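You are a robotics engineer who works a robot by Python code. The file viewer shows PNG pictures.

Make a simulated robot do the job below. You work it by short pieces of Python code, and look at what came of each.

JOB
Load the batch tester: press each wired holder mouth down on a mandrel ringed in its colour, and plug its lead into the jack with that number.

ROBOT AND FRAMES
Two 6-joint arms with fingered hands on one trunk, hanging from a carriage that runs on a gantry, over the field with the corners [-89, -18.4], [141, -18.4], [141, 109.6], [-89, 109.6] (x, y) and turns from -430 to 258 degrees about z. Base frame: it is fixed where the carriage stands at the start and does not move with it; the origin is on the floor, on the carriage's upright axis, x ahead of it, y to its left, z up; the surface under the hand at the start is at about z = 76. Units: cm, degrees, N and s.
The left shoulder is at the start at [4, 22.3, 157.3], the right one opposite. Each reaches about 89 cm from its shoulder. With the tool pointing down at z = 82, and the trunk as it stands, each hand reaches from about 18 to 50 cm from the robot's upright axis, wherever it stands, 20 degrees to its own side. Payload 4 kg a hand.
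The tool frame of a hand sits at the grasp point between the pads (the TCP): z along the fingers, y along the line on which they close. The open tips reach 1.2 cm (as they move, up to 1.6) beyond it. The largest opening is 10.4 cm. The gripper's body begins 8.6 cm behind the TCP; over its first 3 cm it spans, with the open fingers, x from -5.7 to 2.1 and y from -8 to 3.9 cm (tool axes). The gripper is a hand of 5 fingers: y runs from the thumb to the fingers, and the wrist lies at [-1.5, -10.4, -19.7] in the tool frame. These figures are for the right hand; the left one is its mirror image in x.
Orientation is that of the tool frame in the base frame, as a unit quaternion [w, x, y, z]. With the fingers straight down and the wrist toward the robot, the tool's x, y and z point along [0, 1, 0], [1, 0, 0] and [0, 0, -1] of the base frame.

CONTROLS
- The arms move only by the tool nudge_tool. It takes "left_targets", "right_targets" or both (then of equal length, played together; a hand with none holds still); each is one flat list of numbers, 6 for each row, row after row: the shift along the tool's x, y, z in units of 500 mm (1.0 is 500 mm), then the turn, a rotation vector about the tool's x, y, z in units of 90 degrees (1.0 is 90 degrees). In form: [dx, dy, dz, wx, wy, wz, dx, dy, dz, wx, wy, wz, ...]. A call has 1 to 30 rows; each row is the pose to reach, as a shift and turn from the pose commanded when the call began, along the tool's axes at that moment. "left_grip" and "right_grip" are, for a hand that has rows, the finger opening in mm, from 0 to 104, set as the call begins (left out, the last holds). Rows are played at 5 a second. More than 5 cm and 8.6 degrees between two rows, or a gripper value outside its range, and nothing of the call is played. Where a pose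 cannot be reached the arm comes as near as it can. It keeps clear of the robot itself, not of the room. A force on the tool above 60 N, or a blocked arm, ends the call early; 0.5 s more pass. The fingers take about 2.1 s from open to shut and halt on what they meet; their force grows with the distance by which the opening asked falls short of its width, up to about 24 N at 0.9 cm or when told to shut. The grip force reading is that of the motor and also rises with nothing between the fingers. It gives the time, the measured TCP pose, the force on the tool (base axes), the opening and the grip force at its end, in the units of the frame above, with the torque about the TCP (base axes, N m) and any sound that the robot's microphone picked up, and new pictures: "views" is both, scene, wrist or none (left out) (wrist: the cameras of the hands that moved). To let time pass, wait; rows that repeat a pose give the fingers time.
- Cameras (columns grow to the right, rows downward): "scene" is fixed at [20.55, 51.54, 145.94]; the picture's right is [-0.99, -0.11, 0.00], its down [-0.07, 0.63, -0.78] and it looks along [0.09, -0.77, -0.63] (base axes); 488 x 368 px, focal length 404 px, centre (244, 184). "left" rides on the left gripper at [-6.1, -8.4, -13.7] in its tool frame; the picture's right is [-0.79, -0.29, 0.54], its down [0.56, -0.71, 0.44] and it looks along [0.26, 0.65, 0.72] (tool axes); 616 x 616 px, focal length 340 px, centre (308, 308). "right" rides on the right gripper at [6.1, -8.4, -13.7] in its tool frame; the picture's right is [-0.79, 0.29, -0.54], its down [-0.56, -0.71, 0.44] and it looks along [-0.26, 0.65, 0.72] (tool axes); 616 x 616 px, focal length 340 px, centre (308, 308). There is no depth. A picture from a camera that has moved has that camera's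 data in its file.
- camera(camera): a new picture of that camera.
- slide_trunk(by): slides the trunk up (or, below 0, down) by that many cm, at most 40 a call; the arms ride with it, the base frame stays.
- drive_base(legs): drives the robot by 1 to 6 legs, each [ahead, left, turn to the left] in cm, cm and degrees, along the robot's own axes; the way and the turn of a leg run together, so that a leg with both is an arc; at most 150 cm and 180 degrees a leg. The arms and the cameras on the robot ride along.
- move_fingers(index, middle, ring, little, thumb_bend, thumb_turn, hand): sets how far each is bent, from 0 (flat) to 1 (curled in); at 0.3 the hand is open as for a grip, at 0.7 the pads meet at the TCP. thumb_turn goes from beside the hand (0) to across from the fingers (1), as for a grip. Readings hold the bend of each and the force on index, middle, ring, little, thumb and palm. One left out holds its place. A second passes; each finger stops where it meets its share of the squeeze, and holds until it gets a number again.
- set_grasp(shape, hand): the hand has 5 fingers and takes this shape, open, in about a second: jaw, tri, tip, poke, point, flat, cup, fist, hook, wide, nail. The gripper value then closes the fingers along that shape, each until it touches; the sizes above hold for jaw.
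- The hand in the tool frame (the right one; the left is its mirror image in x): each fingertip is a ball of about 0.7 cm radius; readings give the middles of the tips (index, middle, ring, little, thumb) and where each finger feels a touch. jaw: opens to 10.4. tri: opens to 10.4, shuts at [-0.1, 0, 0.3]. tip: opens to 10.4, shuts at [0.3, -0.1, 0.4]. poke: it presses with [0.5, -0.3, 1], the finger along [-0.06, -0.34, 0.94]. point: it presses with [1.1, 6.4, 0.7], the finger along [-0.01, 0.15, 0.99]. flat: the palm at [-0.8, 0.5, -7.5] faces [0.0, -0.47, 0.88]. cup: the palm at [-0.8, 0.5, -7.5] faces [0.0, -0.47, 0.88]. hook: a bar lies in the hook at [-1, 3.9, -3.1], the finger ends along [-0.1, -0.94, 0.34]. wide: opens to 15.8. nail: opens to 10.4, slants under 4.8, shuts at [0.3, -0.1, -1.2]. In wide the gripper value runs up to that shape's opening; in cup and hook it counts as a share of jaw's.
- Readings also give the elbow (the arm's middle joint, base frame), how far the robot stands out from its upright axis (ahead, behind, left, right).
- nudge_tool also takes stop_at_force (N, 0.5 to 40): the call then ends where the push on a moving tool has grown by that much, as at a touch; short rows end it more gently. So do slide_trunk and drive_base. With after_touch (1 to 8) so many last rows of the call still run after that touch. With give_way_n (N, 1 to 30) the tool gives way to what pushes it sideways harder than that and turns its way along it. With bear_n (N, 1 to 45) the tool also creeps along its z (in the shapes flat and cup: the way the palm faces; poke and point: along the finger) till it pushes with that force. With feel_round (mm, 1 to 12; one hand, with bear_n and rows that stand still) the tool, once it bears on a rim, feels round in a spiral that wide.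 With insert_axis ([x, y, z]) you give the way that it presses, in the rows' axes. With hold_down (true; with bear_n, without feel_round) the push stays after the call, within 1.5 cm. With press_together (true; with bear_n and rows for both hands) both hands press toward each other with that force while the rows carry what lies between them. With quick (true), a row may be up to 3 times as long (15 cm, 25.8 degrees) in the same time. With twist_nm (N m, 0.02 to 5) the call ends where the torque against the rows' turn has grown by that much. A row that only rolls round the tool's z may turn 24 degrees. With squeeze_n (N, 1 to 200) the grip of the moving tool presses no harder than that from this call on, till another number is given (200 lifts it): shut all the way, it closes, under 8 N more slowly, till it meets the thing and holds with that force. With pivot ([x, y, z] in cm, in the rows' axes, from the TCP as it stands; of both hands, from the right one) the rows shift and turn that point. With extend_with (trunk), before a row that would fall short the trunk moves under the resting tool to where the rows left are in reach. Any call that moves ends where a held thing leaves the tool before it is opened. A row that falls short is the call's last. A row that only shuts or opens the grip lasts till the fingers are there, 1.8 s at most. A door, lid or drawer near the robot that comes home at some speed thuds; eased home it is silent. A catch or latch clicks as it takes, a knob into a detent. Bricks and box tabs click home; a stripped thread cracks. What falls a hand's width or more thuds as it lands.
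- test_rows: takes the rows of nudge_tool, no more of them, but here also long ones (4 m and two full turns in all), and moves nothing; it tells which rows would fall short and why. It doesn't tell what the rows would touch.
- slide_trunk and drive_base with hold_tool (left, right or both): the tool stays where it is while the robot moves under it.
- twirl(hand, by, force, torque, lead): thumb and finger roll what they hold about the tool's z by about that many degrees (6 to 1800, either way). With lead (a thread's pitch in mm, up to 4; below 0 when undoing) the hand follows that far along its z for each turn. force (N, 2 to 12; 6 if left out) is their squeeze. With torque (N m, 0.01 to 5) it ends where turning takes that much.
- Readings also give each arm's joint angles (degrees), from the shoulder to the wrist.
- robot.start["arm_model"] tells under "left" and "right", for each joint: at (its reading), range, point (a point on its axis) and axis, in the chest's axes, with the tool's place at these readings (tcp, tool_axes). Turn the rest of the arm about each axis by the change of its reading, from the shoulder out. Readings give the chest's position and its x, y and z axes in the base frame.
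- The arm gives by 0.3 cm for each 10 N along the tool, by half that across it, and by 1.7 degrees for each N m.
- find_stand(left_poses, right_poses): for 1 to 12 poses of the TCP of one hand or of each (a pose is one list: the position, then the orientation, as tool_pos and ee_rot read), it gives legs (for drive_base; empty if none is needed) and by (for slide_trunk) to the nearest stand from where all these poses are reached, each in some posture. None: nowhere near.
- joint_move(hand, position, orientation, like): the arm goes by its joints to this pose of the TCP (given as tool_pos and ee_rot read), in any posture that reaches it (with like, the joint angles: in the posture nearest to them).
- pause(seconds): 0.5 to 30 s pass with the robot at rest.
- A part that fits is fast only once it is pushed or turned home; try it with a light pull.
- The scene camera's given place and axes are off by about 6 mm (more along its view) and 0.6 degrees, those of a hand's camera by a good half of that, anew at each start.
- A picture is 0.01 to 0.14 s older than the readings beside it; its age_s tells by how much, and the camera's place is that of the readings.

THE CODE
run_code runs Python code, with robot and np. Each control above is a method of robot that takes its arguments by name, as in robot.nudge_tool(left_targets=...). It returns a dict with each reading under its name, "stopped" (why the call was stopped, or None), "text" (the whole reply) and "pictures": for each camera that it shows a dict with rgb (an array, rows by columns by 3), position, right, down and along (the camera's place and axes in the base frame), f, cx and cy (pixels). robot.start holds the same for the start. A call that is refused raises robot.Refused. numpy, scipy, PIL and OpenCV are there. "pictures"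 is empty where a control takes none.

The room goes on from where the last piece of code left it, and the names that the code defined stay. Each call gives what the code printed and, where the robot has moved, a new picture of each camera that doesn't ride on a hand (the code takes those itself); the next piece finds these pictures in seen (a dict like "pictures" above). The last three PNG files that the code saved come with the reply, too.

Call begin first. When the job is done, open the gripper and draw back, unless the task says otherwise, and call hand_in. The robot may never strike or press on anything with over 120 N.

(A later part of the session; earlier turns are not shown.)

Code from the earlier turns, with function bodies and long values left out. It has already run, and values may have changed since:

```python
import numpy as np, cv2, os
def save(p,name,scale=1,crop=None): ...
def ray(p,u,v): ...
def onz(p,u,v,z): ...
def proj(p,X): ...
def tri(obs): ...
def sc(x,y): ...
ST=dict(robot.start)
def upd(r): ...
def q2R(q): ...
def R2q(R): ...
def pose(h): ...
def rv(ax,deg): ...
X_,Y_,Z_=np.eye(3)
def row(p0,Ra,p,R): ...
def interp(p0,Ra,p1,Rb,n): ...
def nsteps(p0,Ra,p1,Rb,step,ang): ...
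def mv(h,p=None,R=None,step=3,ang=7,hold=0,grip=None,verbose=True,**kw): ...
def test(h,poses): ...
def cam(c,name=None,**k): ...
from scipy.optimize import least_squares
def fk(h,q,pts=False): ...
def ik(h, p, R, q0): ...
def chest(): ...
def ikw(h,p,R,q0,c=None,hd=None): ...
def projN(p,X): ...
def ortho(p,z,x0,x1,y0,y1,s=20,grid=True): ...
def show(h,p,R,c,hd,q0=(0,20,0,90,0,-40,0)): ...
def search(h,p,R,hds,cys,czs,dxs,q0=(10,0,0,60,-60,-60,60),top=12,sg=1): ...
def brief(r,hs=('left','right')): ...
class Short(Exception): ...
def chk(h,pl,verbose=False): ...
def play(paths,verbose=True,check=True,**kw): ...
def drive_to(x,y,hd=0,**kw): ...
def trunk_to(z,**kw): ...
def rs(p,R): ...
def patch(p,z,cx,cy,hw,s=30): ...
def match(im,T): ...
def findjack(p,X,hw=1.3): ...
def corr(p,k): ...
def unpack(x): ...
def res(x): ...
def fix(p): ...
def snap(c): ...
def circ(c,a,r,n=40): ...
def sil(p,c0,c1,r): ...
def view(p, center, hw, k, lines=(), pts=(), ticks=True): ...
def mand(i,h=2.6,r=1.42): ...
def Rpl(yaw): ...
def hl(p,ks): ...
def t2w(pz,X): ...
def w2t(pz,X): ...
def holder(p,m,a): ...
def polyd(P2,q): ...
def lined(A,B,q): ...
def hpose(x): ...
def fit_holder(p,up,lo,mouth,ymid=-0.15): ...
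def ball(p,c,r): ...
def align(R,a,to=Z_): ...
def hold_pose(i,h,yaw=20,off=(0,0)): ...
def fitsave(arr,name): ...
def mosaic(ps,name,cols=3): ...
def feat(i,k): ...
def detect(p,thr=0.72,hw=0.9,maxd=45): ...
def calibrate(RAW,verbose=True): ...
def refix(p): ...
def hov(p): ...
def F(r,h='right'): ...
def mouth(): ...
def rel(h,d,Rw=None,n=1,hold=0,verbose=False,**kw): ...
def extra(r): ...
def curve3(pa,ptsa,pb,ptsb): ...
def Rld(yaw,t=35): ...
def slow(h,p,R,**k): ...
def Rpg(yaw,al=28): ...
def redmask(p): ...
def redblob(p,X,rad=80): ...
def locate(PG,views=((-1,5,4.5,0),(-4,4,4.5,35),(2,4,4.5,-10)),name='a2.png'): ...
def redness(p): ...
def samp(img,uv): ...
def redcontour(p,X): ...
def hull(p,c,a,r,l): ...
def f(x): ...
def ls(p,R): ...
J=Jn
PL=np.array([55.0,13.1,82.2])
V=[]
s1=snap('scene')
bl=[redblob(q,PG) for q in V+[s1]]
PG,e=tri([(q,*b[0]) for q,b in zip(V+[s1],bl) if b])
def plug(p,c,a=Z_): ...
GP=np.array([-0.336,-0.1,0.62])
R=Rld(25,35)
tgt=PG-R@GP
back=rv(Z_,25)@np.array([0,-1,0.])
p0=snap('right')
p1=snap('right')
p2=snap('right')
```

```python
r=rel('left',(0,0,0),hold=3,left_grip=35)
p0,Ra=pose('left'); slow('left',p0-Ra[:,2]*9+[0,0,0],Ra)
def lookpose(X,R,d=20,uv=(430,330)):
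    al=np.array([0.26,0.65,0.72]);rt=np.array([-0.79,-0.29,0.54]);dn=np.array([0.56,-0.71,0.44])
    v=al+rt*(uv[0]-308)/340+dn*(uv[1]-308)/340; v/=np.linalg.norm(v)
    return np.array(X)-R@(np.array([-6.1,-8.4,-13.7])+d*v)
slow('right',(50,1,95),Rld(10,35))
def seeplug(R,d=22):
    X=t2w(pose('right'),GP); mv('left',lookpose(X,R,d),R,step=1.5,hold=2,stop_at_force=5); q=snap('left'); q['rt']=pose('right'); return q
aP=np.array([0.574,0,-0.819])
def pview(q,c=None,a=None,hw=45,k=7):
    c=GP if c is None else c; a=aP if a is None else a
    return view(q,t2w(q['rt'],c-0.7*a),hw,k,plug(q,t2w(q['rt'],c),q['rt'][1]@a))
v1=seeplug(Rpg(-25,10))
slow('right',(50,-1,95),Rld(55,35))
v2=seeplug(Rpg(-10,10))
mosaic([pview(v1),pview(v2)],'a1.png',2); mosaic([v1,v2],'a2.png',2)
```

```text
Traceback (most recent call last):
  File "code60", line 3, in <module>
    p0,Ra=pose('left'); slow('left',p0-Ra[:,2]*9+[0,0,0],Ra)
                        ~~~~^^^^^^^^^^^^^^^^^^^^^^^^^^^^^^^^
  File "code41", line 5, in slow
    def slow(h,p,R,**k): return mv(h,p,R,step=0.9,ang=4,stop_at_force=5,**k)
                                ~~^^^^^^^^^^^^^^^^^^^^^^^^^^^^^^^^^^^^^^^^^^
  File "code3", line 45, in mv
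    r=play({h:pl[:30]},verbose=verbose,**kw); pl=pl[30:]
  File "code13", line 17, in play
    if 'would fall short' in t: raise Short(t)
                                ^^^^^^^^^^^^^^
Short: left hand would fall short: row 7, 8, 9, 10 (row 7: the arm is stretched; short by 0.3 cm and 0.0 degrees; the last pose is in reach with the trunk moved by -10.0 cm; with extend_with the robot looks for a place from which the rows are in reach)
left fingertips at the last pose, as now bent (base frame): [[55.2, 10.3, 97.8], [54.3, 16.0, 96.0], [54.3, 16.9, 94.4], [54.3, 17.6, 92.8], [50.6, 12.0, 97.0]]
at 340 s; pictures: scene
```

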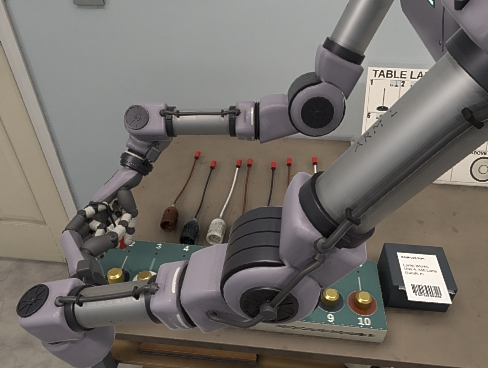

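```python
slow('left',(49.5,8,97),Rpg(-10,5))
slow('left',(47,14,96),Rpg(0,10))
def lookpose(X,R,d=20,uv=(430,330)):
    al=np.array([0.26,0.65,0.72]);rt=np.array([-0.79,-0.29,0.54]);dn=np.array([0.56,-0.71,0.44])
    v=al+rt*(uv[0]-308)/340+dn*(uv[1]-308)/340; v/=np.linalg.norm(v)
    return np.array(X)-R@(np.array([-6.1,-8.4,-13.7])+d*v)
drive_to(4,5,hold_tool='both'); trunk_to(141,hold_tool='both')
slow('right',(50,0,95),Rld(25,35))
def seeplug(R,d=24):
    X=t2w(pose('right'),GP); mv('left',lookpose(X,R,d),R,step=1.5,hold=2,stop_at_force=5); q=snap('left'); q['rt']=pose('right'); return q
aP=np.array([0.574,0,-0.819])
def pview(q,c=None,a=None,hw=40,k=8):
    c=GP if c is None else c; a=aP if a is None else a
    return view(q,t2w(q['rt'],c-0.7*a),hw,k,plug(q,t2w(q['rt'],c),q['rt'][1]@a))
v1=seeplug(Rpg(-20,10))
slow('right',(50,-2,95),Rld(65,35))
v2=seeplug(Rpg(-20,10))
mosaic([pview(v1),pview(v2)],'a1.png',2); mosaic([v1,v2],'a2.png',2)
```

```text
t=342.4 stop=stopped in row 6 (left hand): the force on the tool changed by as much as was asked; the commanded pose now lies on the row's line, as far along as the tool got
  left: p=[49.57, 6.48, 96.84] F=[-0.3, -2.7, -3.4] T=[0.02, 0.07, 0.01] w=3.68 gf=0.0 ff=[0.1, 0.0, 0.1, 0.0, 0.1, 0.0] j=[14, 1, 0, 63, 93, -66, -14]
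  !! stopped in row 6 (left hand): the force on the tool changed by as much as was asked; the commanded pose now lies on the row's line, as far along as the tool got
t=344.0 stop=stopped in row 3 (left hand): the force on the tool changed by as much as was asked; the commanded pose now lies on the row's line, as far along as the tool got
  left: p=[49.09, 7.77, 96.61] F=[0.7, -3.7, -4.0] T=[0.03, 0.08, -0.01] w=3.52 gf=0.0 ff=[0.0, 0.0, 0.0, 0.0, 0.1, 0.1] j=[10, 2, 0, 70, 92, -62, -12]
  !! stopped in row 3 (left hand): the force on the tool changed by as much as was asked; the commanded pose now lies on the row's line, as far along as the tool got
base [1.88, 4.91, 144.96] -0.4 None
t=349.0 stop=None
  right: p=[49.88, -0.36, 95.0] F=[0.8, 1.1, 0.5] T=[-0.01, 0.03, -0.02] w=0.69 gf=10.3 ff=[4.8, 7.6, 0.0, 0.1, 10.1, 0.0] j=[9, -9, 0, 92, 34, -78, -14]
  !! right_touch: [[0.4, 0.38, -0.03], [-0.8, 0.35, 0.38], None, None, [-0.24, -0.99, 0.37]]
t=352.6 stop=None
  left: p=[50.02, 8.57, 89.82] F=[-0.31, -0.05, -0.14] T=[0.02, -0.02, -0.03] w=3.51 gf=0.0 ff=[0.0, 0.0, 0.0, 0.0, 0.0, 0.1] j=[32, 4, 0, 24, 95, -74, -40]
t=355.2 stop=None
  right: p=[50.04, -1.88, 94.82] F=[0.6, -0.4, -0.3] T=[0.0, 0.02, 0.01] w=0.55 gf=10.4 ff=[3.1, 8.1, 0.0, 0.1, 8.6, 0.0] j=[30, -6, 0, 63, 44, -99, -45]
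  !! right_touch: [[0.49, 0.36, -0.32], [-0.79, 0.6, 0.49], None, None, [-0.22, -0.82, 0.24]]
t=356.6 stop=None
  left: p=[50.1, 6.95, 89.89] F=[-0.03, -0.12, -0.31] T=[-0.02, 0.01, 0.0] w=3.51 gf=0.0 ff=[0.1, 0.1, 0.0, 0.0, 0.0, 0.0] j=[33, 2, 0, 22, 94, -73, -40]
at 357 s; pictures: scene, a1.png, a2.png
```

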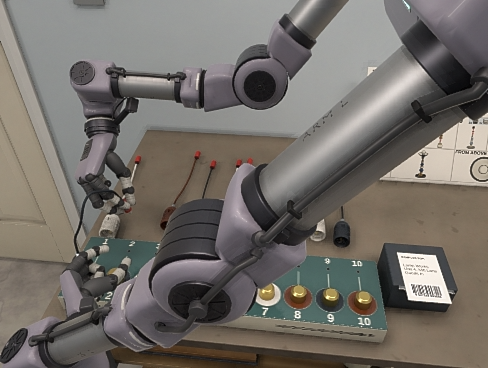

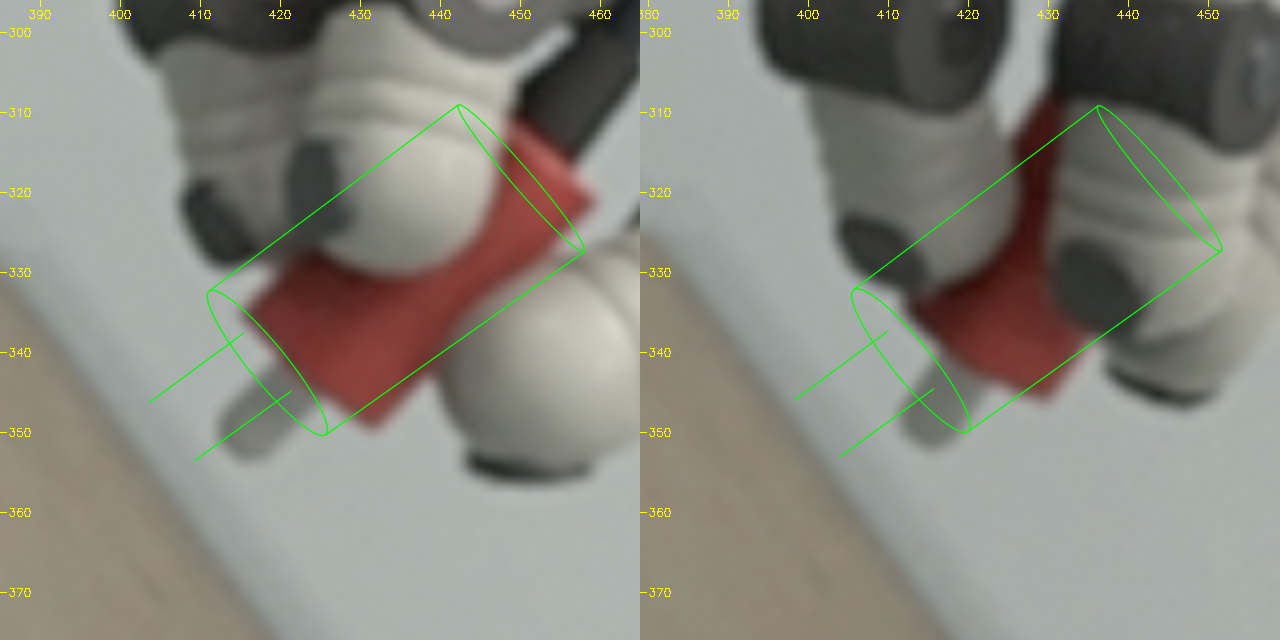

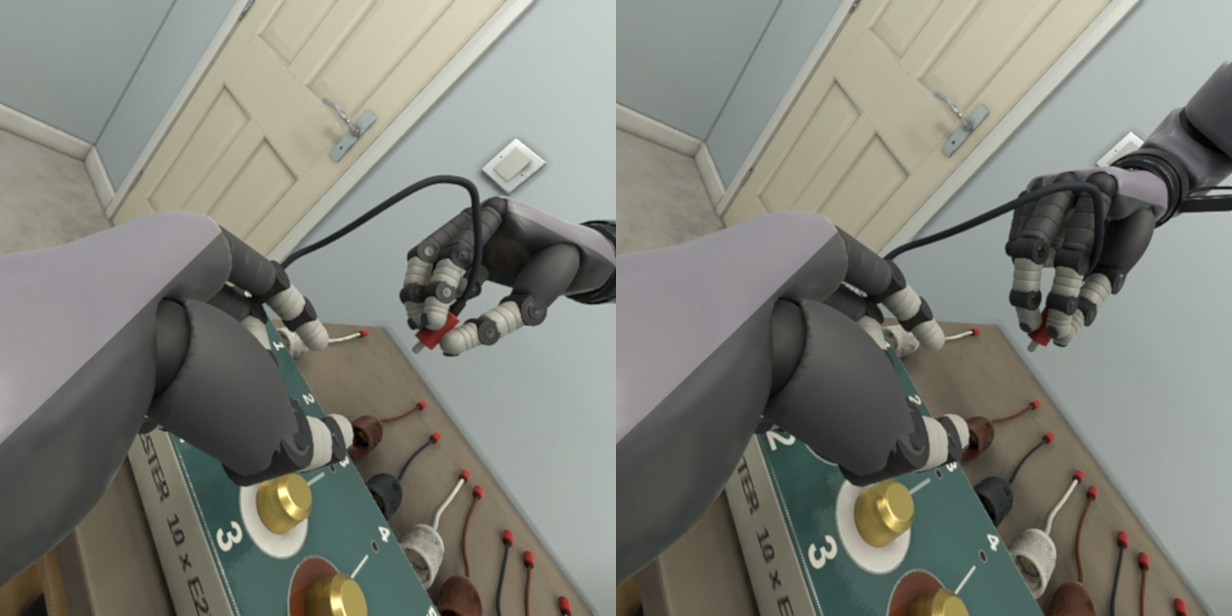

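```python
class Stop(Exception): pass
def slow(h,p,R,step=0.9,ang=4,f=4,**k):
    r=mv(h,p,R,step=step,ang=ang,stop_at_force=f,**k)
    if r['stopped']: raise Stop(r['stopped']+str(ST[h+'_force']))
    return r
slow('right',(50,-2,95),Rld(15,35),hold=2); print(ST['right_fingertips'])
v3=snap('left'); v3['rt']=pose('right'); w3=snap('right')
mosaic([pview(v2),pview(v3),view(w3,(300,375),40,8)],'a1.png',3)
```

```text
t=359.8 stop=None
  right: p=[50.1, -1.99, 94.97] F=[0.21, -0.32, -0.29] T=[0.0, 0.02, 0.04] w=0.55 gf=10.3 ff=[2.8, 7.9, 0.1, 0.0, 8.6, 0.0] j=[5, -9, 0, 97, 30, -72, -7]
  !! right_touch: [[0.48, 0.37, -0.23], [-0.81, 0.52, 0.49], None, None, [-0.11, -0.82, 0.24]]
[[0.61, 0.21, 0.32], [-1.0, 0.99, 0.47], [-2.74, -0.41, -6.6], [-4.3, -0.67, -7.0], [0.12, -1.22, 0.17]]
at 360 s; pictures: scene, a1.png
```

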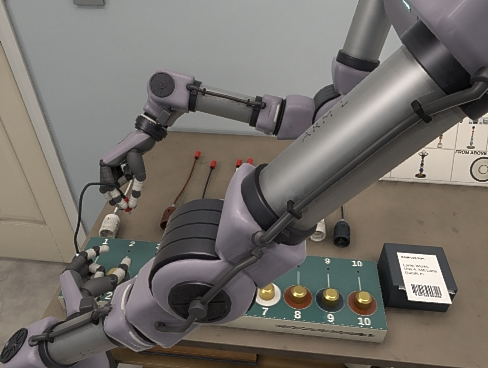

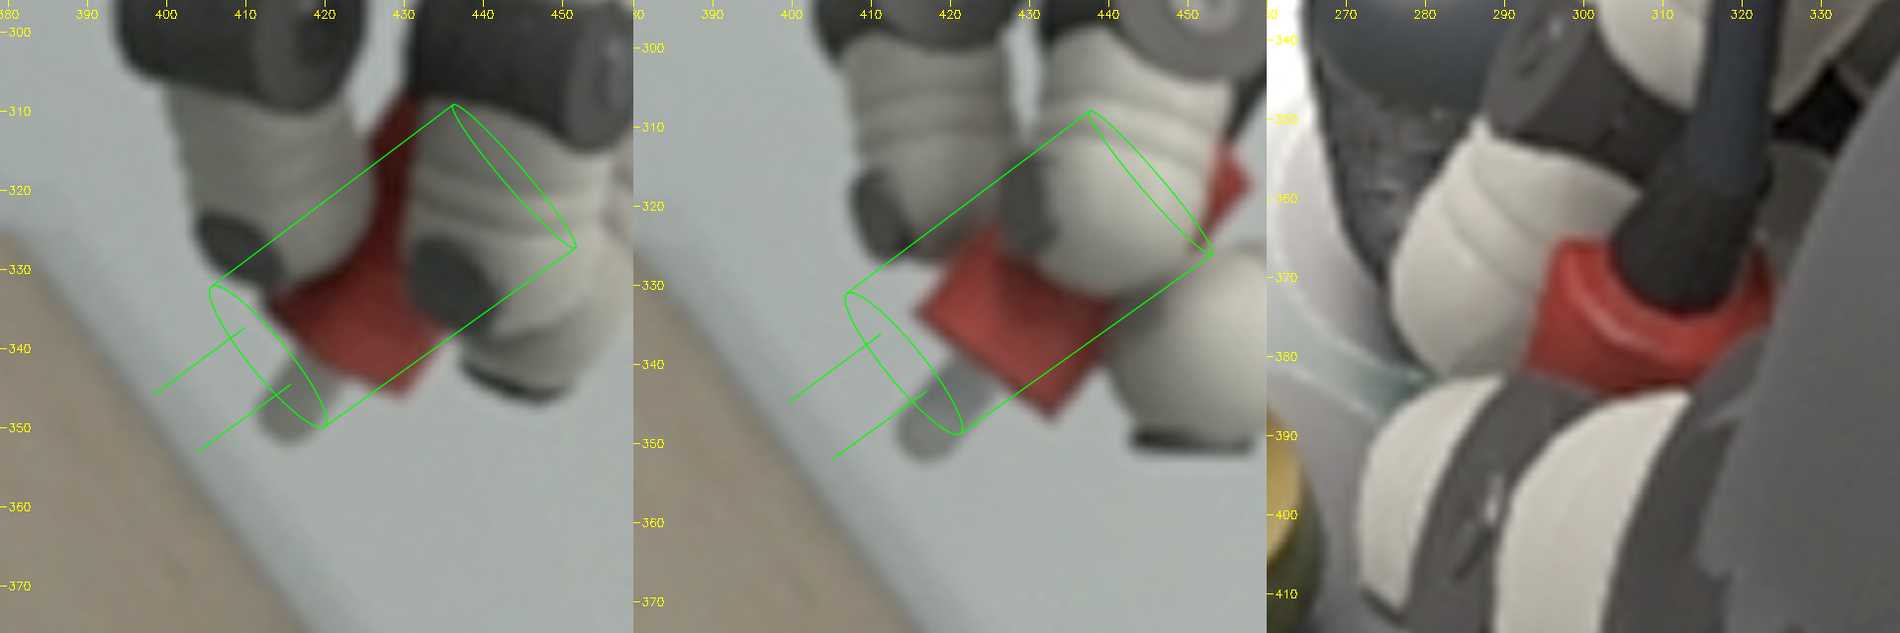

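```python
w3['rt']=w3['tool']
def fit_plug(pts,edges=(),c0=None,a0=None):
    # pts: (picture, axial offset from sleeve centre, u, v); edges: (picture,u,v) on the sleeve's side outline
    c0=GP if c0 is None else c0; a0=aP if a0 is None else a0
    e1=np.cross(a0,Y_);e1/=np.linalg.norm(e1); e2=np.cross(a0,e1)
    def un(x): a=a0+x[3]*e1+x[4]*e2; return x[:3],a/np.linalg.norm(a)
    def f(x):
        c,a=un(x); e=[]
        for q,s_,u,v in pts: e+=list(proj(q,t2w(q['rt'],c+s_*a))+x[5+2*qi[id(q)]:7+2*qi[id(q)]]-[u,v])
        for q,u,v in edges:
            ss=[projN(q,l)+x[5+2*qi[id(q)]:7+2*qi[id(q)]] for l in sil(q,t2w(q['rt'],c-1.25*a),t2w(q['rt'],c+1.25*a),0.74)]
            e.append(min([lined(*l,np.array([u,v])) for l in ss],key=abs))
        return np.r_[np.array(e)/0.4,x[5:]/np.repeat([0.4 if q['c']=='right' else 1.3 for q in qs],2)]
    qs=list({id(o[0]):o[0] for o in list(pts)+list(edges)}.values()); qi={id(q):i for i,q in enumerate(qs)}
    s=least_squares(f,np.r_[c0,0,0,np.zeros(2*len(qs))]); c,a=un(s.x)
    print('c',c,'a',a,'alpha',round(np.degrees(np.arctan2(-a[2],a[0])),1),'ytilt',round(np.degrees(np.arcsin(a[1])),1),'tip',c-2.25*a,'res',np.round(s.fun,1)); return c,a
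PC,PA=fit_plug([(v2,-1.95,415.3,348),(v2,-1.25,421,340.2),(v3,-1.95,417.3,348.3),(v3,-1.25,424.2,340.4),(w3,1.25,310.7,370.4)],[(v2,428.9,308.6),(v2,412.1,333.9),(v2,429.9,346.5),(v3,415.4,333.5),(v3,433,347.3),(v3,458.2,317.4)])
mosaic([pview(v2,PC,PA),pview(v3,PC,PA),pview(w3,PC,PA)],'a1.png',3)
```

```text
c [-0.43 -0.36  0.18] a [ 0.37  0.22 -0.9 ] alpha 67.4 ytilt 12.9 tip [-1.28 -0.87  2.2 ] res [-0.2  0.2 -0.  -0.4  0.2  0.5 -0.4 -0.1  0.2 -0.3 -0.2  1.4 -1.4  1.3 -1.2 -0.3  0.2  0.3 -0.1 -1.8 -0.2  0.3]
at 360 s; pictures: a1.png
```

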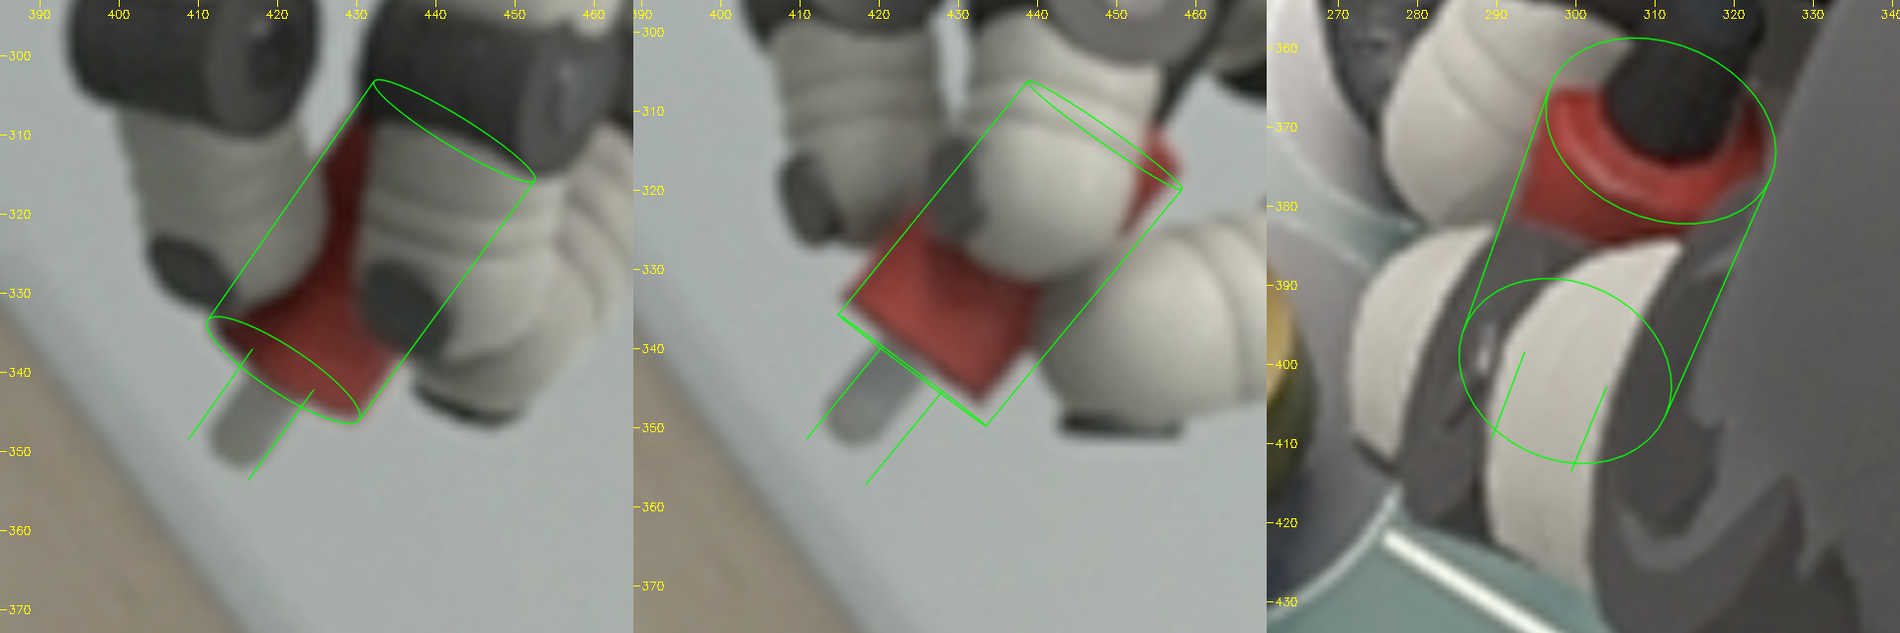

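```python
slow('left',(47,15,91),Rpg(0,20),step=1.5)
slow('left',(47,17,84),Rpg(0,20),step=1.5,verbose=False)
def plug_pose(i,h,yaw=5,off=(0,0)):
    R=align(Rld(yaw,30),PA); return J[i]+[off[0],off[1],h]-R@(PC-2.25*PA),R
def tip(): return t2w(pose('right'),PC-2.25*PA)
drive_to(6,12,hold_tool='right')
slow('right',*plug_pose(0,8,off=(-3,-2)))
slow('right',*plug_pose(0,1.0),hold=2)
slow('right',*plug_pose(0,0.5),hold=3); print(tip()-J[0],ST['right_fingertips'])
def jview(c,i,hw=30,k=10):
    q=snap(c); q['rt']=pose('right')
    return view(q,J[i]+[0,0,1],hw,k,plug(q,t2w(q['rt'],PC),q['rt'][1]@PA)+[(circ(J[i],Z_,0.35),(255,0,255))])
mosaic([jview('left',0),jview('scene',0,20,15),jview('right',0,60,5)],'a1.png',3)
```

```text
t=363.6 stop=None
  left: p=[47.04, 15.1, 90.74] F=[-0.8, -0.2, -0.3] T=[-0.04, 0.03, 0.0] w=3.51 gf=0.1 ff=[0.1, 0.0, 0.0, 0.0, 0.0, 0.1] j=[-2, 8, 0, 83, 86, -51, -12]
base [5.92, 12.04, 144.5] -0.2 None
t=372.2 stop=None
  right: p=[55.31, -3.87, 91.6] F=[-0.4, -0.5, 0.0] T=[-0.02, -0.01, 0.01] w=0.54 gf=10.1 ff=[2.5, 7.8, 0.0, 0.1, 8.5, 0.0] j=[-3, -3, 0, 98, 28, -49, -12]
  !! right_touch: [[0.43, 0.4, -0.19], [-0.82, 0.57, 0.49], None, None, [-0.11, -0.71, 0.14]]
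t=375.9 stop=None
  right: p=[58.23, -2.05, 84.65] F=[0.13, -0.2, -0.19] T=[0.01, 0.0, 0.0] w=0.53 gf=10.3 ff=[2.2, 8.5, 0.1, 0.1, 9.1, 0.1] j=[4, -4, 0, 78, 34, -38, -21]
  !! right_touch: [[0.27, 0.27, -0.22], [-0.84, 0.62, 0.49], None, None, [-0.05, -0.72, 0.19]]
t=377.0 stop=None
  right: p=[58.34, -2.08, 84.24] F=[-0.37, 0.17, 0.01] T=[0.04, -0.01, 0.0] w=0.53 gf=10.7 ff=[2.1, 8.4, 0.0, 0.0, 8.9, 0.0] j=[5, -4, 0, 77, 35, -37, -22]
  !! right_touch: [[0.41, 0.36, -0.28], [-0.84, 0.64, 0.47], None, None, [-0.2, -0.71, 0.2]]
[ 0.08 -0.09  0.63] [[0.59, 0.11, 0.2], [-1.0, 0.99, 0.47], [-2.74, -0.41, -6.6], [-4.3, -0.67, -7.0], [0.12, -1.22, 0.17]]
at 377 s; pictures: scene, a1.png
```

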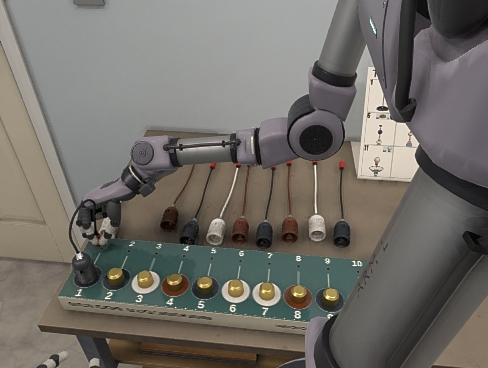

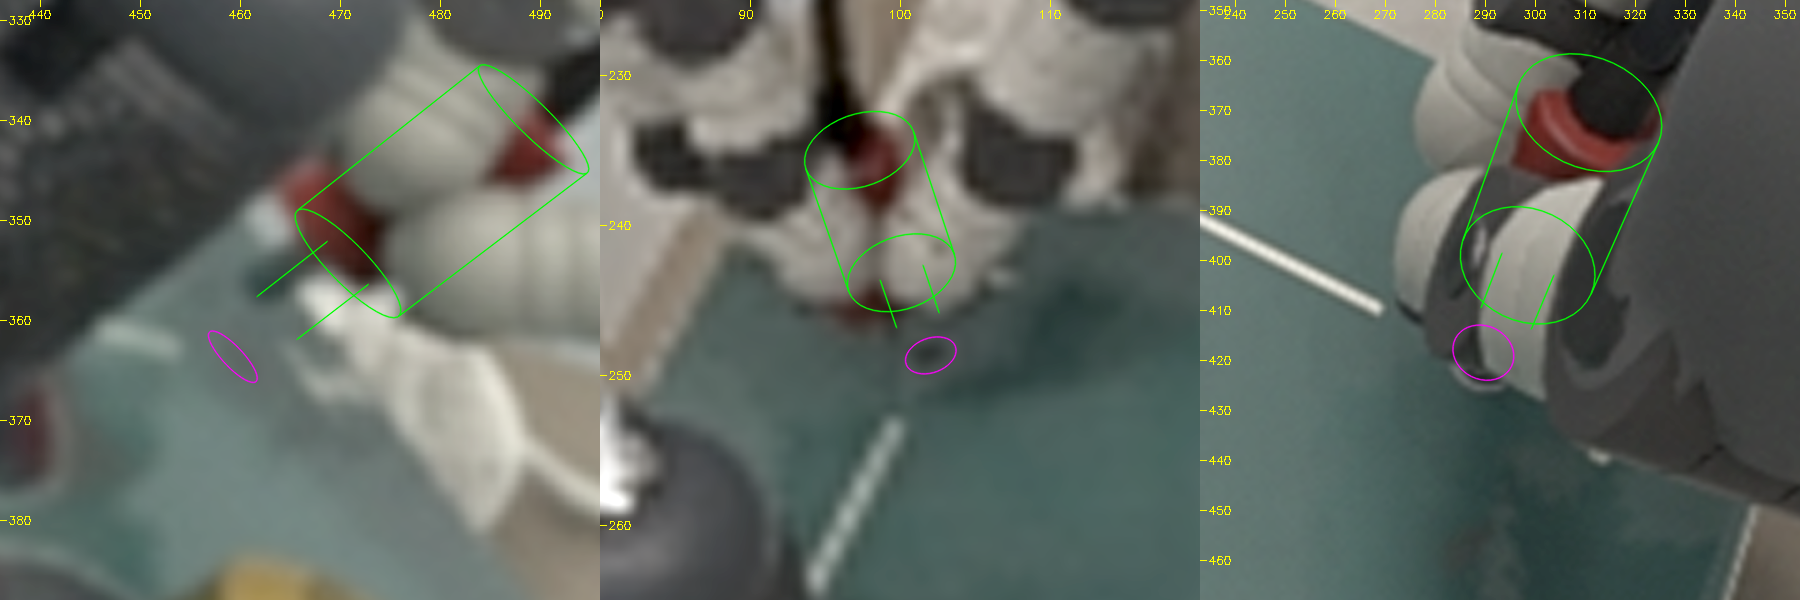

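```python
slow('right',*plug_pose(0,4,off=(-2,-1)),verbose=False)
drive_to(5,6,hold_tool='both')
slow('right',(50,-2,94),Rld(15,35),hold=2); print(ST['right_fingertips'])
slow('left',(47,15,90),Rpg(0,15),step=1.5,verbose=False)
v1=seeplug(Rpg(-10,10),25)
slow('right',(50,-2,94),Rld(65,35),hold=2); print(ST['right_fingertips'])
v2=snap('left'); v2['rt']=pose('right'); w3=snap('right'); w3['rt']=w3['tool']
mosaic([pview(v1,PC,PA),pview(v2,PC,PA),pview(w3,PC,PA)],'a1.png',3)
```

```text
base [5.24, 7.11, 144.41] -0.1 None
t=385.8 stop=None
  right: p=[49.96, -1.96, 93.96] F=[-0.1, 0.4, -0.82] T=[-0.01, 0.01, 0.02] w=0.49 gf=10.4 ff=[2.2, 8.8, 0.1, 0.0, 9.8, 0.0] j=[-1, -6, 0, 102, 34, -72, -7]
  !! right_touch: [[0.32, -0.15, 0.08], [-0.77, 0.64, 0.51], None, None, [-0.19, -0.7, 0.31]]
[[0.47, -0.04, 0.19], [-1.0, 0.99, 0.47], [-2.74, -0.41, -6.6], [-4.3, -0.67, -7.0], [0.15, -1.11, 0.18]]
t=394.3 stop=None
  left: p=[48.3, 7.84, 88.86] F=[0.15, -0.02, 0.24] T=[-0.01, 0.01, 0.01] w=3.51 gf=0.1 ff=[0.0, 0.0, 0.0, 0.0, 0.0, 0.1] j=[6, 0, 0, 63, 92, -62, -26]
t=397.5 stop=None
  right: p=[50.07, -2.16, 94.1] F=[0.3, 0.44, -0.67] T=[0.01, 0.0, 0.0] w=0.49 gf=10.5 ff=[0.0, 8.9, 0.0, 0.0, 9.7, 0.0] j=[23, -3, 0, 72, 47, -102, -44]
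  !! right_touch: [None, [-0.76, 0.61, 0.5], None, None, [-0.06, -0.66, 0.3]]
[[0.47, -0.04, 0.19], [-1.0, 0.99, 0.47], [-2.74, -0.41, -6.6], [-4.3, -0.67, -7.0], [0.15, -1.11, 0.18]]
at 398 s; pictures: scene, a1.png
```

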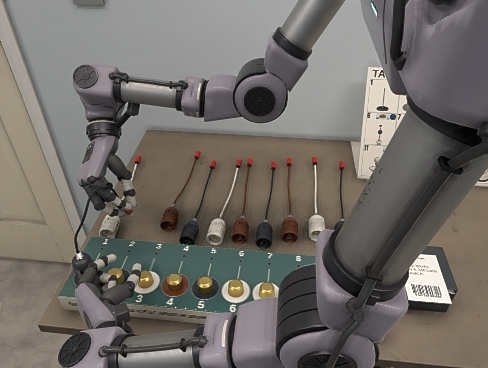

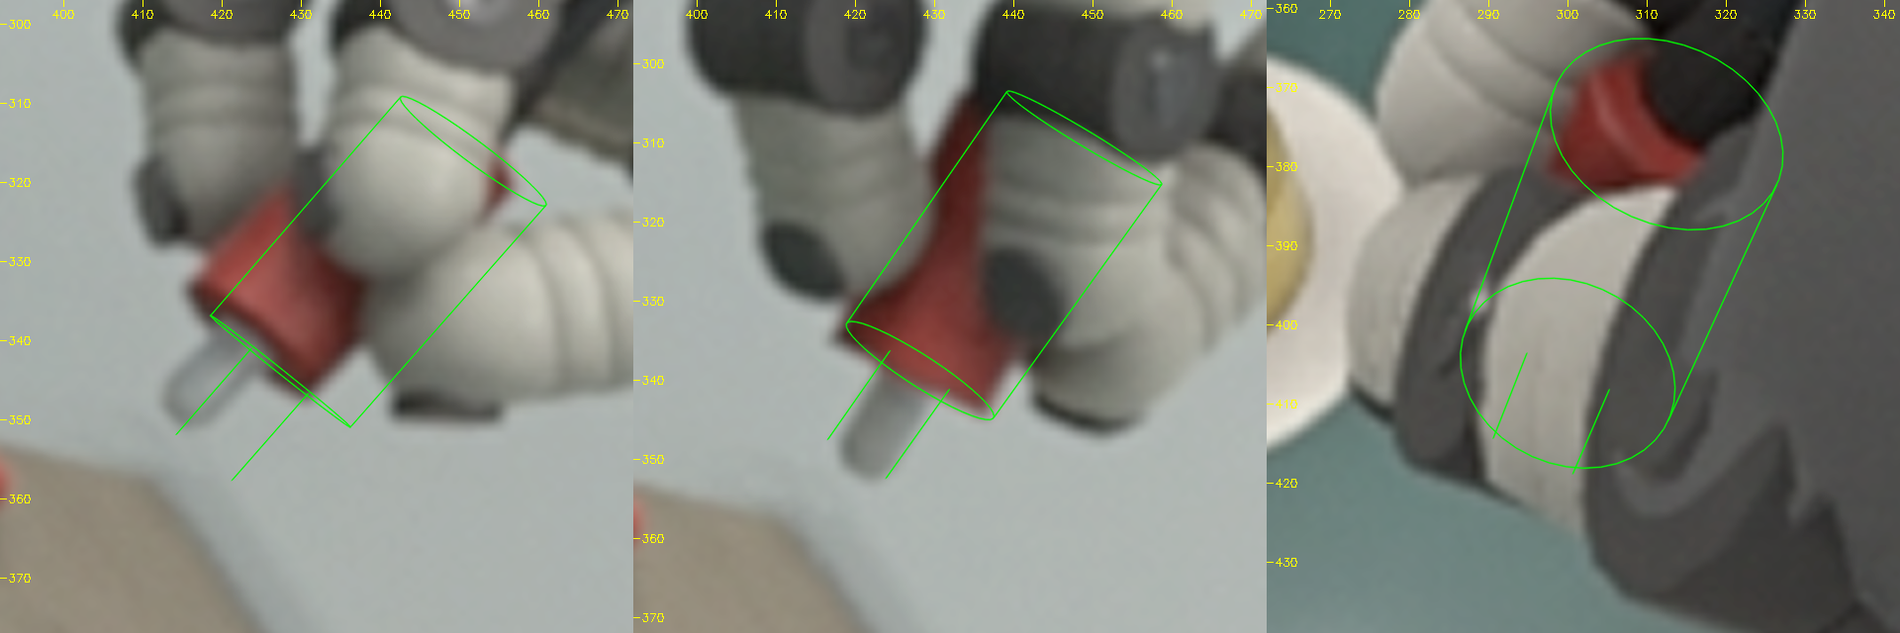

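```python
PC,PA=fit_plug([(v1,-1.95,416.9,346.9),(v1,-1.25,423.1,340.3),(v2,-1.95,422.4,348.5),(v2,-1.25,427.1,339.5),(w3,1.25,318,373)],[(v1,415.5,333.6),(v1,430.7,346.9),(v1,428,320.5),(v2,417.1,334.9),(v2,437.1,344),(v2,433.6,304.6)],PC,PA)
slow('left',(47,15,91),Rpg(0,20),step=1.5,verbose=False)
slow('right',(52,-3,93),Rld(30,30),verbose=False)
drive_to(6,14,hold_tool='right')
slow('left',(48,13,88),Rpg(10,25),step=1.5)
slow('right',*plug_pose(0,6,25,off=(-1,-1)),verbose=False)
slow('right',*plug_pose(0,0.7,25),hold=3); print(tip()-J[0],ST['right_fingertips'])
mosaic([jview('left',0),jview('scene',0,20,15),jview('right',0,60,5)],'a1.png',3)
```

```text
c [-0.42 -0.02  0.24] a [ 0.18  0.16 -0.97] alpha 79.3 ytilt 9.2 tip [-0.83 -0.38  2.42] res [-1.3  0.5  1.1 -0.7 -0.5 -0.5 -0.1 -0.   0.   0.3  2.4 -3.5  1.1  0.5 -1.1  0.1  0.5  0.7  0.3  0.8 -0.  -0.3]
base [6.0, 13.88, 144.44] -0.2 None
Traceback (most recent call last):
  File "code66", line 6, in <module>
    slow('left',(48,13,88),Rpg(10,25),step=1.5)
    ~~~~^^^^^^^^^^^^^^^^^^^^^^^^^^^^^^^^^^^^^^^
  File "code62", line 4, in slow
    r=mv(h,p,R,step=step,ang=ang,stop_at_force=f,**k)
  File "code3", line 45, in mv
    r=play({h:pl[:30]},verbose=verbose,**kw); pl=pl[30:]
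  File "code13", line 17, in play
    if 'would fall short' in t: raise Short(t)
                                ^^^^^^^^^^^^^^
Short: left hand would fall short: row 7 (row 7: the arm would meet the robot's body; short by 0.5 cm and 1.0 degrees; another posture of the arm reaches the last pose; with extend_with the robot looks for a place from which the rows are in reach)
left fingertips at the last pose, as now bent (base frame): [[50.5, 12.8, 88.5], [46.8, 17.6, 89.1], [46.3, 18.9, 87.9], [45.8, 20.1, 86.8], [45.5, 12.3, 87.9]]
at 405 s; pictures: scene
```

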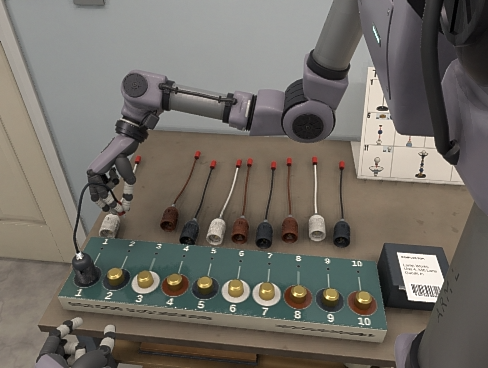

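```python
slow('left',(48,16,88),Rpg(0,20),step=1.5)
slow('right',*plug_pose(0,6,25,off=(-1,-1)),verbose=False)
slow('right',*plug_pose(0,0.7,25),hold=3); print(tip()-J[0],ST['right_fingertips'])
mosaic([jview('left',0),jview('scene',0,20,15),jview('right',0,60,5)],'a1.png',3)
```

```text
t=408.5 stop=None
  left: p=[48.21, 16.07, 87.95] F=[-0.3, 0.0, -0.1] T=[-0.05, 0.02, -0.03] w=3.51 gf=0.2 ff=[0.1, 0.0, 0.0, 0.0, 0.0, 0.0] j=[-5, -3, 0, 81, 78, -49, -17]
t=414.2 stop=None
  right: p=[57.85, -2.05, 84.18] F=[-0.32, 0.08, -0.07] T=[0.01, 0.0, 0.01] w=0.49 gf=10.3 ff=[0.1, 8.8, 0.0, 0.0, 9.6, 0.1] j=[9, -1, 0, 76, 36, -50, -39]
  !! right_touch: [None, [-0.84, 0.59, 0.52], None, None, [-0.11, -0.61, 0.33]]
[0.04 0.   0.66] [[0.47, -0.04, 0.19], [-1.0, 0.99, 0.47], [-2.74, -0.41, -6.6], [-4.3, -0.67, -7.0], [0.15, -1.11, 0.18]]
at 414 s; pictures: scene, a1.png
```

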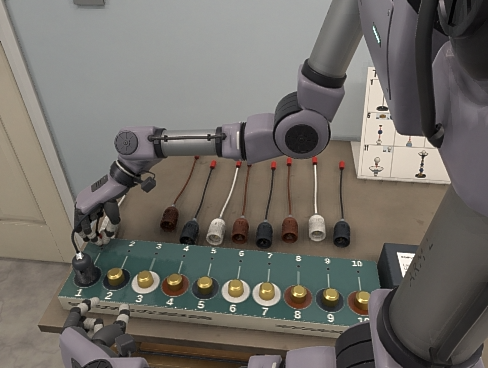

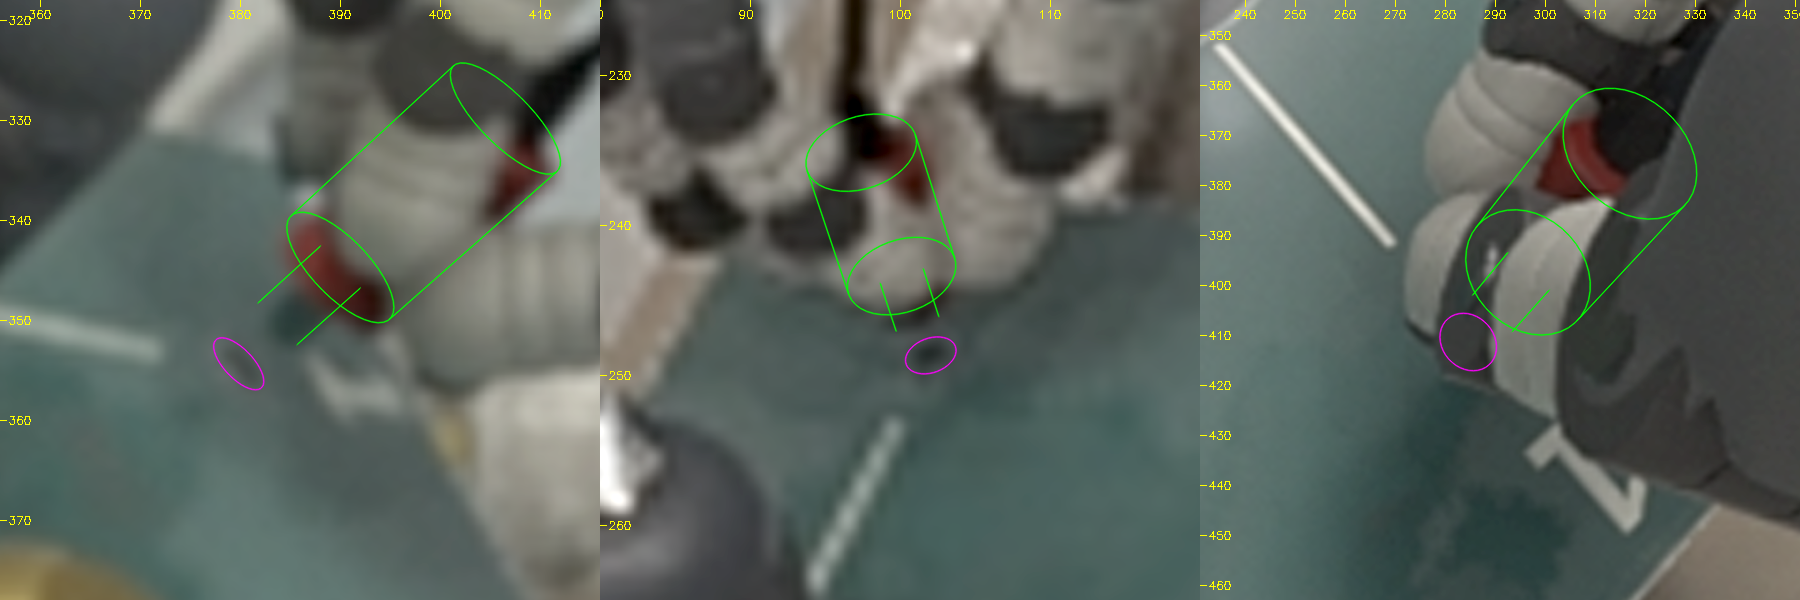

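```python
def press(h,pos,dz,fmax,n,lat=0.02,stop_snap=False):
    r=None; heard=[]
    for k in range(n):
        f=F(r,h) if r else np.zeros(3)
        r=rel(h,(np.clip(f[0]*lat,-.08,.08),np.clip(f[1]*lat,-.08,.08),-dz),hold=3)
        ex=extra(r); heard+=[v for k_,v in ex if k_=='heard']
        print(k,pos(),F(r,h),ST[h+'_finger forces'][:5],ST[h+'_gripper_width'],r['stopped'] or '',ex or '')
        if r['stopped'] or np.linalg.norm(F(r,h))>fmax or (stop_snap and heard): break
    return r,heard
r,hd=press('right',lambda:tip()-J[0],0.17,2.5,8)
mosaic([jview('left',0),jview('scene',0,20,15),jview('right',0,60,5)],'a1.png',3)
```

```text
0 [0.08 0.04 0.52] [-0.02  0.11  0.09] [0.0, 8.7, 0.0, 0.1, 9.5] 0.49  
1 [-0.01 -0.    0.37] [-0.2  -0.26 -0.36] [0.0, 8.8, 0.1, 0.0, 9.6] 0.49  
2 [-0.06  0.05  0.2 ] [-0.4  -0.09  0.09] [0.1, 8.8, 0.0, 0.1, 9.6] 0.49  
3 [-0.1   0.09  0.01] [-0.28  0.05  0.08] [0.1, 5.6, 0.0, 0.1, 5.8] 0.38  
4 [-0.03 -0.03 -0.02] [-0.41 -0.03  1.38] [0.0, 5.3, 0.1, 0.0, 5.8] 0.35  
5 [-0.01  0.09 -0.28] [-0.46  0.22  1.82] [0.2, 9.9, 0.0, 0.0, 13.0] 0.31  
6 [-0.03 -0.02 -0.4 ] [-0.75 -0.18  3.98] [0.0, 10.8, 0.0, 0.0, 15.1] 0.15
at 421 s; pictures: scene, a1.png
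```

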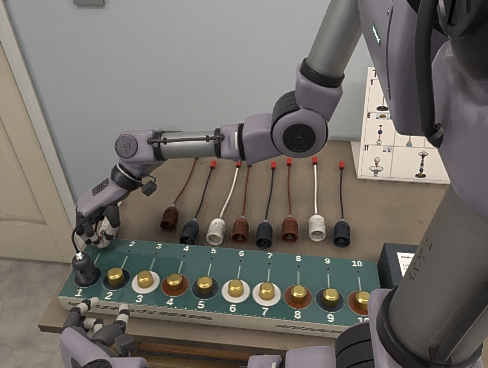

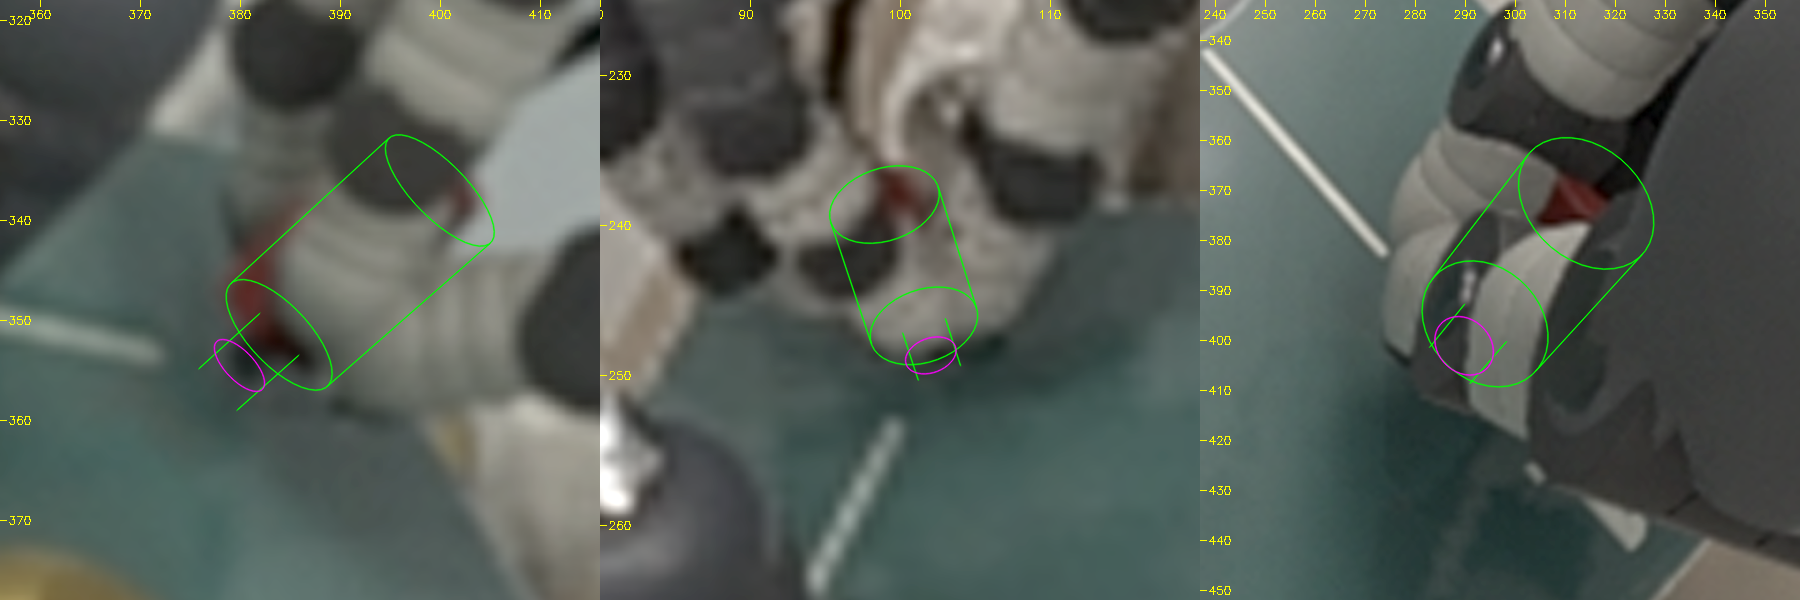

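```python
print(ST['right_fingertips'],r.get('right_touch'))
ims=[]
for pp,R in(((52,14,81),Rpg(-5,5)),((44,13,86),Rpg(0,10))):
    try:
        slow('left',pp,R,step=1,hold=1); q=snap('left'); ims.append(view(q,J[0]+[0,0,1.5],45,7,[(circ(J[0],Z_,0.35),(255,0,255))]))
    except Short as e: print(str(e)[:150])
mosaic(ims,'a1.png',2)
```

```text
[[0.52, -0.08, 0.21], [-0.98, 0.88, 0.49], [-2.74, -0.41, -6.6], [-4.3, -0.67, -7.0], [0.17, -0.8, 0.21]] [None, [-0.95, 0.84, 0.54], None, None, [0.0, -0.38, 0.25]]
left hand would fall short: row 7, 8, 9, 10 (row 7: the arm is stretched; short by 1.1 cm and 2.0 degrees; the last pose is in reach with the trunk mo
t=423.7 stop=None
  left: p=[43.88, 12.94, 86.26] F=[0.1, 0.2, 0.3] T=[0.01, 0.02, 0.01] w=3.51 gf=0.1 ff=[0.1, 0.1, 0.0, 0.0, 0.0, 0.1] j=[-5, -3, 0, 69, 98, -52, -34]
at 424 s; pictures: scene, a1.png
```

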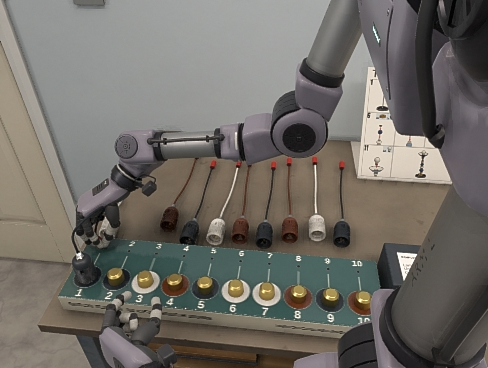

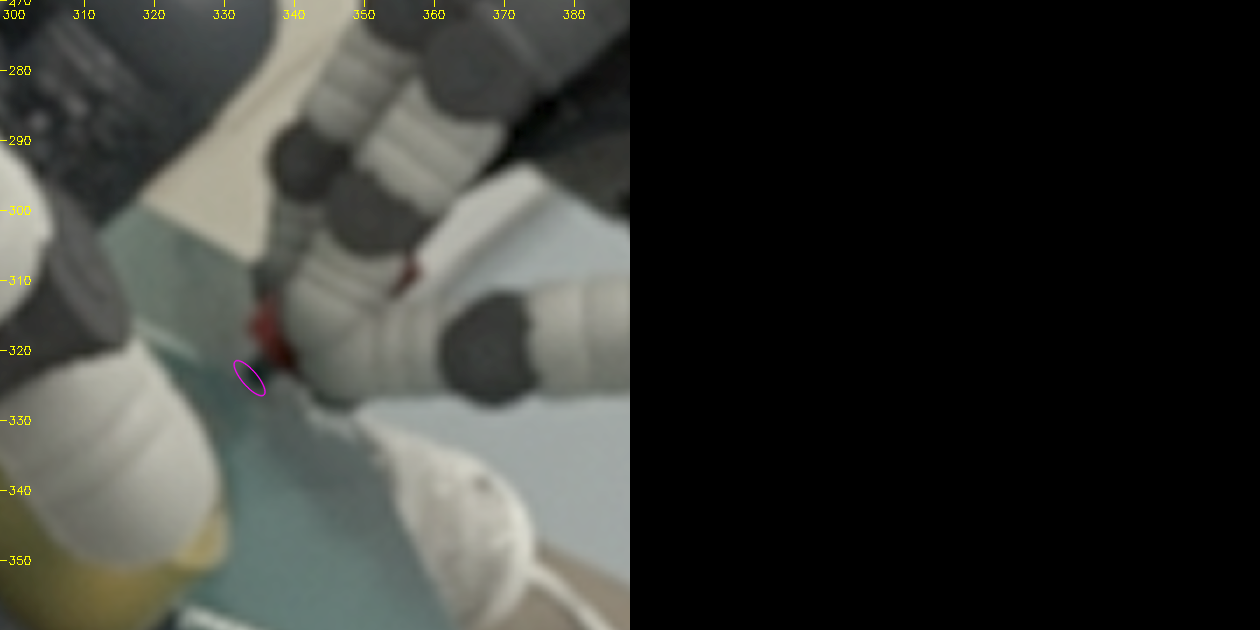

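```python
r,hd=press('right',lambda:tip()-J[0],0.15,10,8,stop_snap=True)
q=snap('left'); w=snap('right')
mosaic([view(q,J[0]+[0,0,1.5],45,7,[(circ(J[0],Z_,0.35),(255,0,255))]),view(w,(300,380),45,7)],'a1.png',2)
```

```text
0 [ 0.11  0.06 -0.5 ] [-0.16  0.02  5.58] [0.0, 11.2, 0.0, 0.0, 15.9] 0.07  
1 [ 0.08  0.1  -0.6 ] [-1.23  0.75  7.86] [0.0, 11.4, 0.0, 0.0, 17.1] 0.08  
2 [ 0.08  0.11 -0.63] [-1.51  0.46  8.94] [0.0, 11.7, 0.1, 0.1, 17.2] 0.14  
3 [-0.02  0.14 -0.47] [-1.4  -0.03 12.36] [0.0, 11.7, 0.1, 0.0, 18.8] 0.15
at 427 s; pictures: scene, a1.png
```

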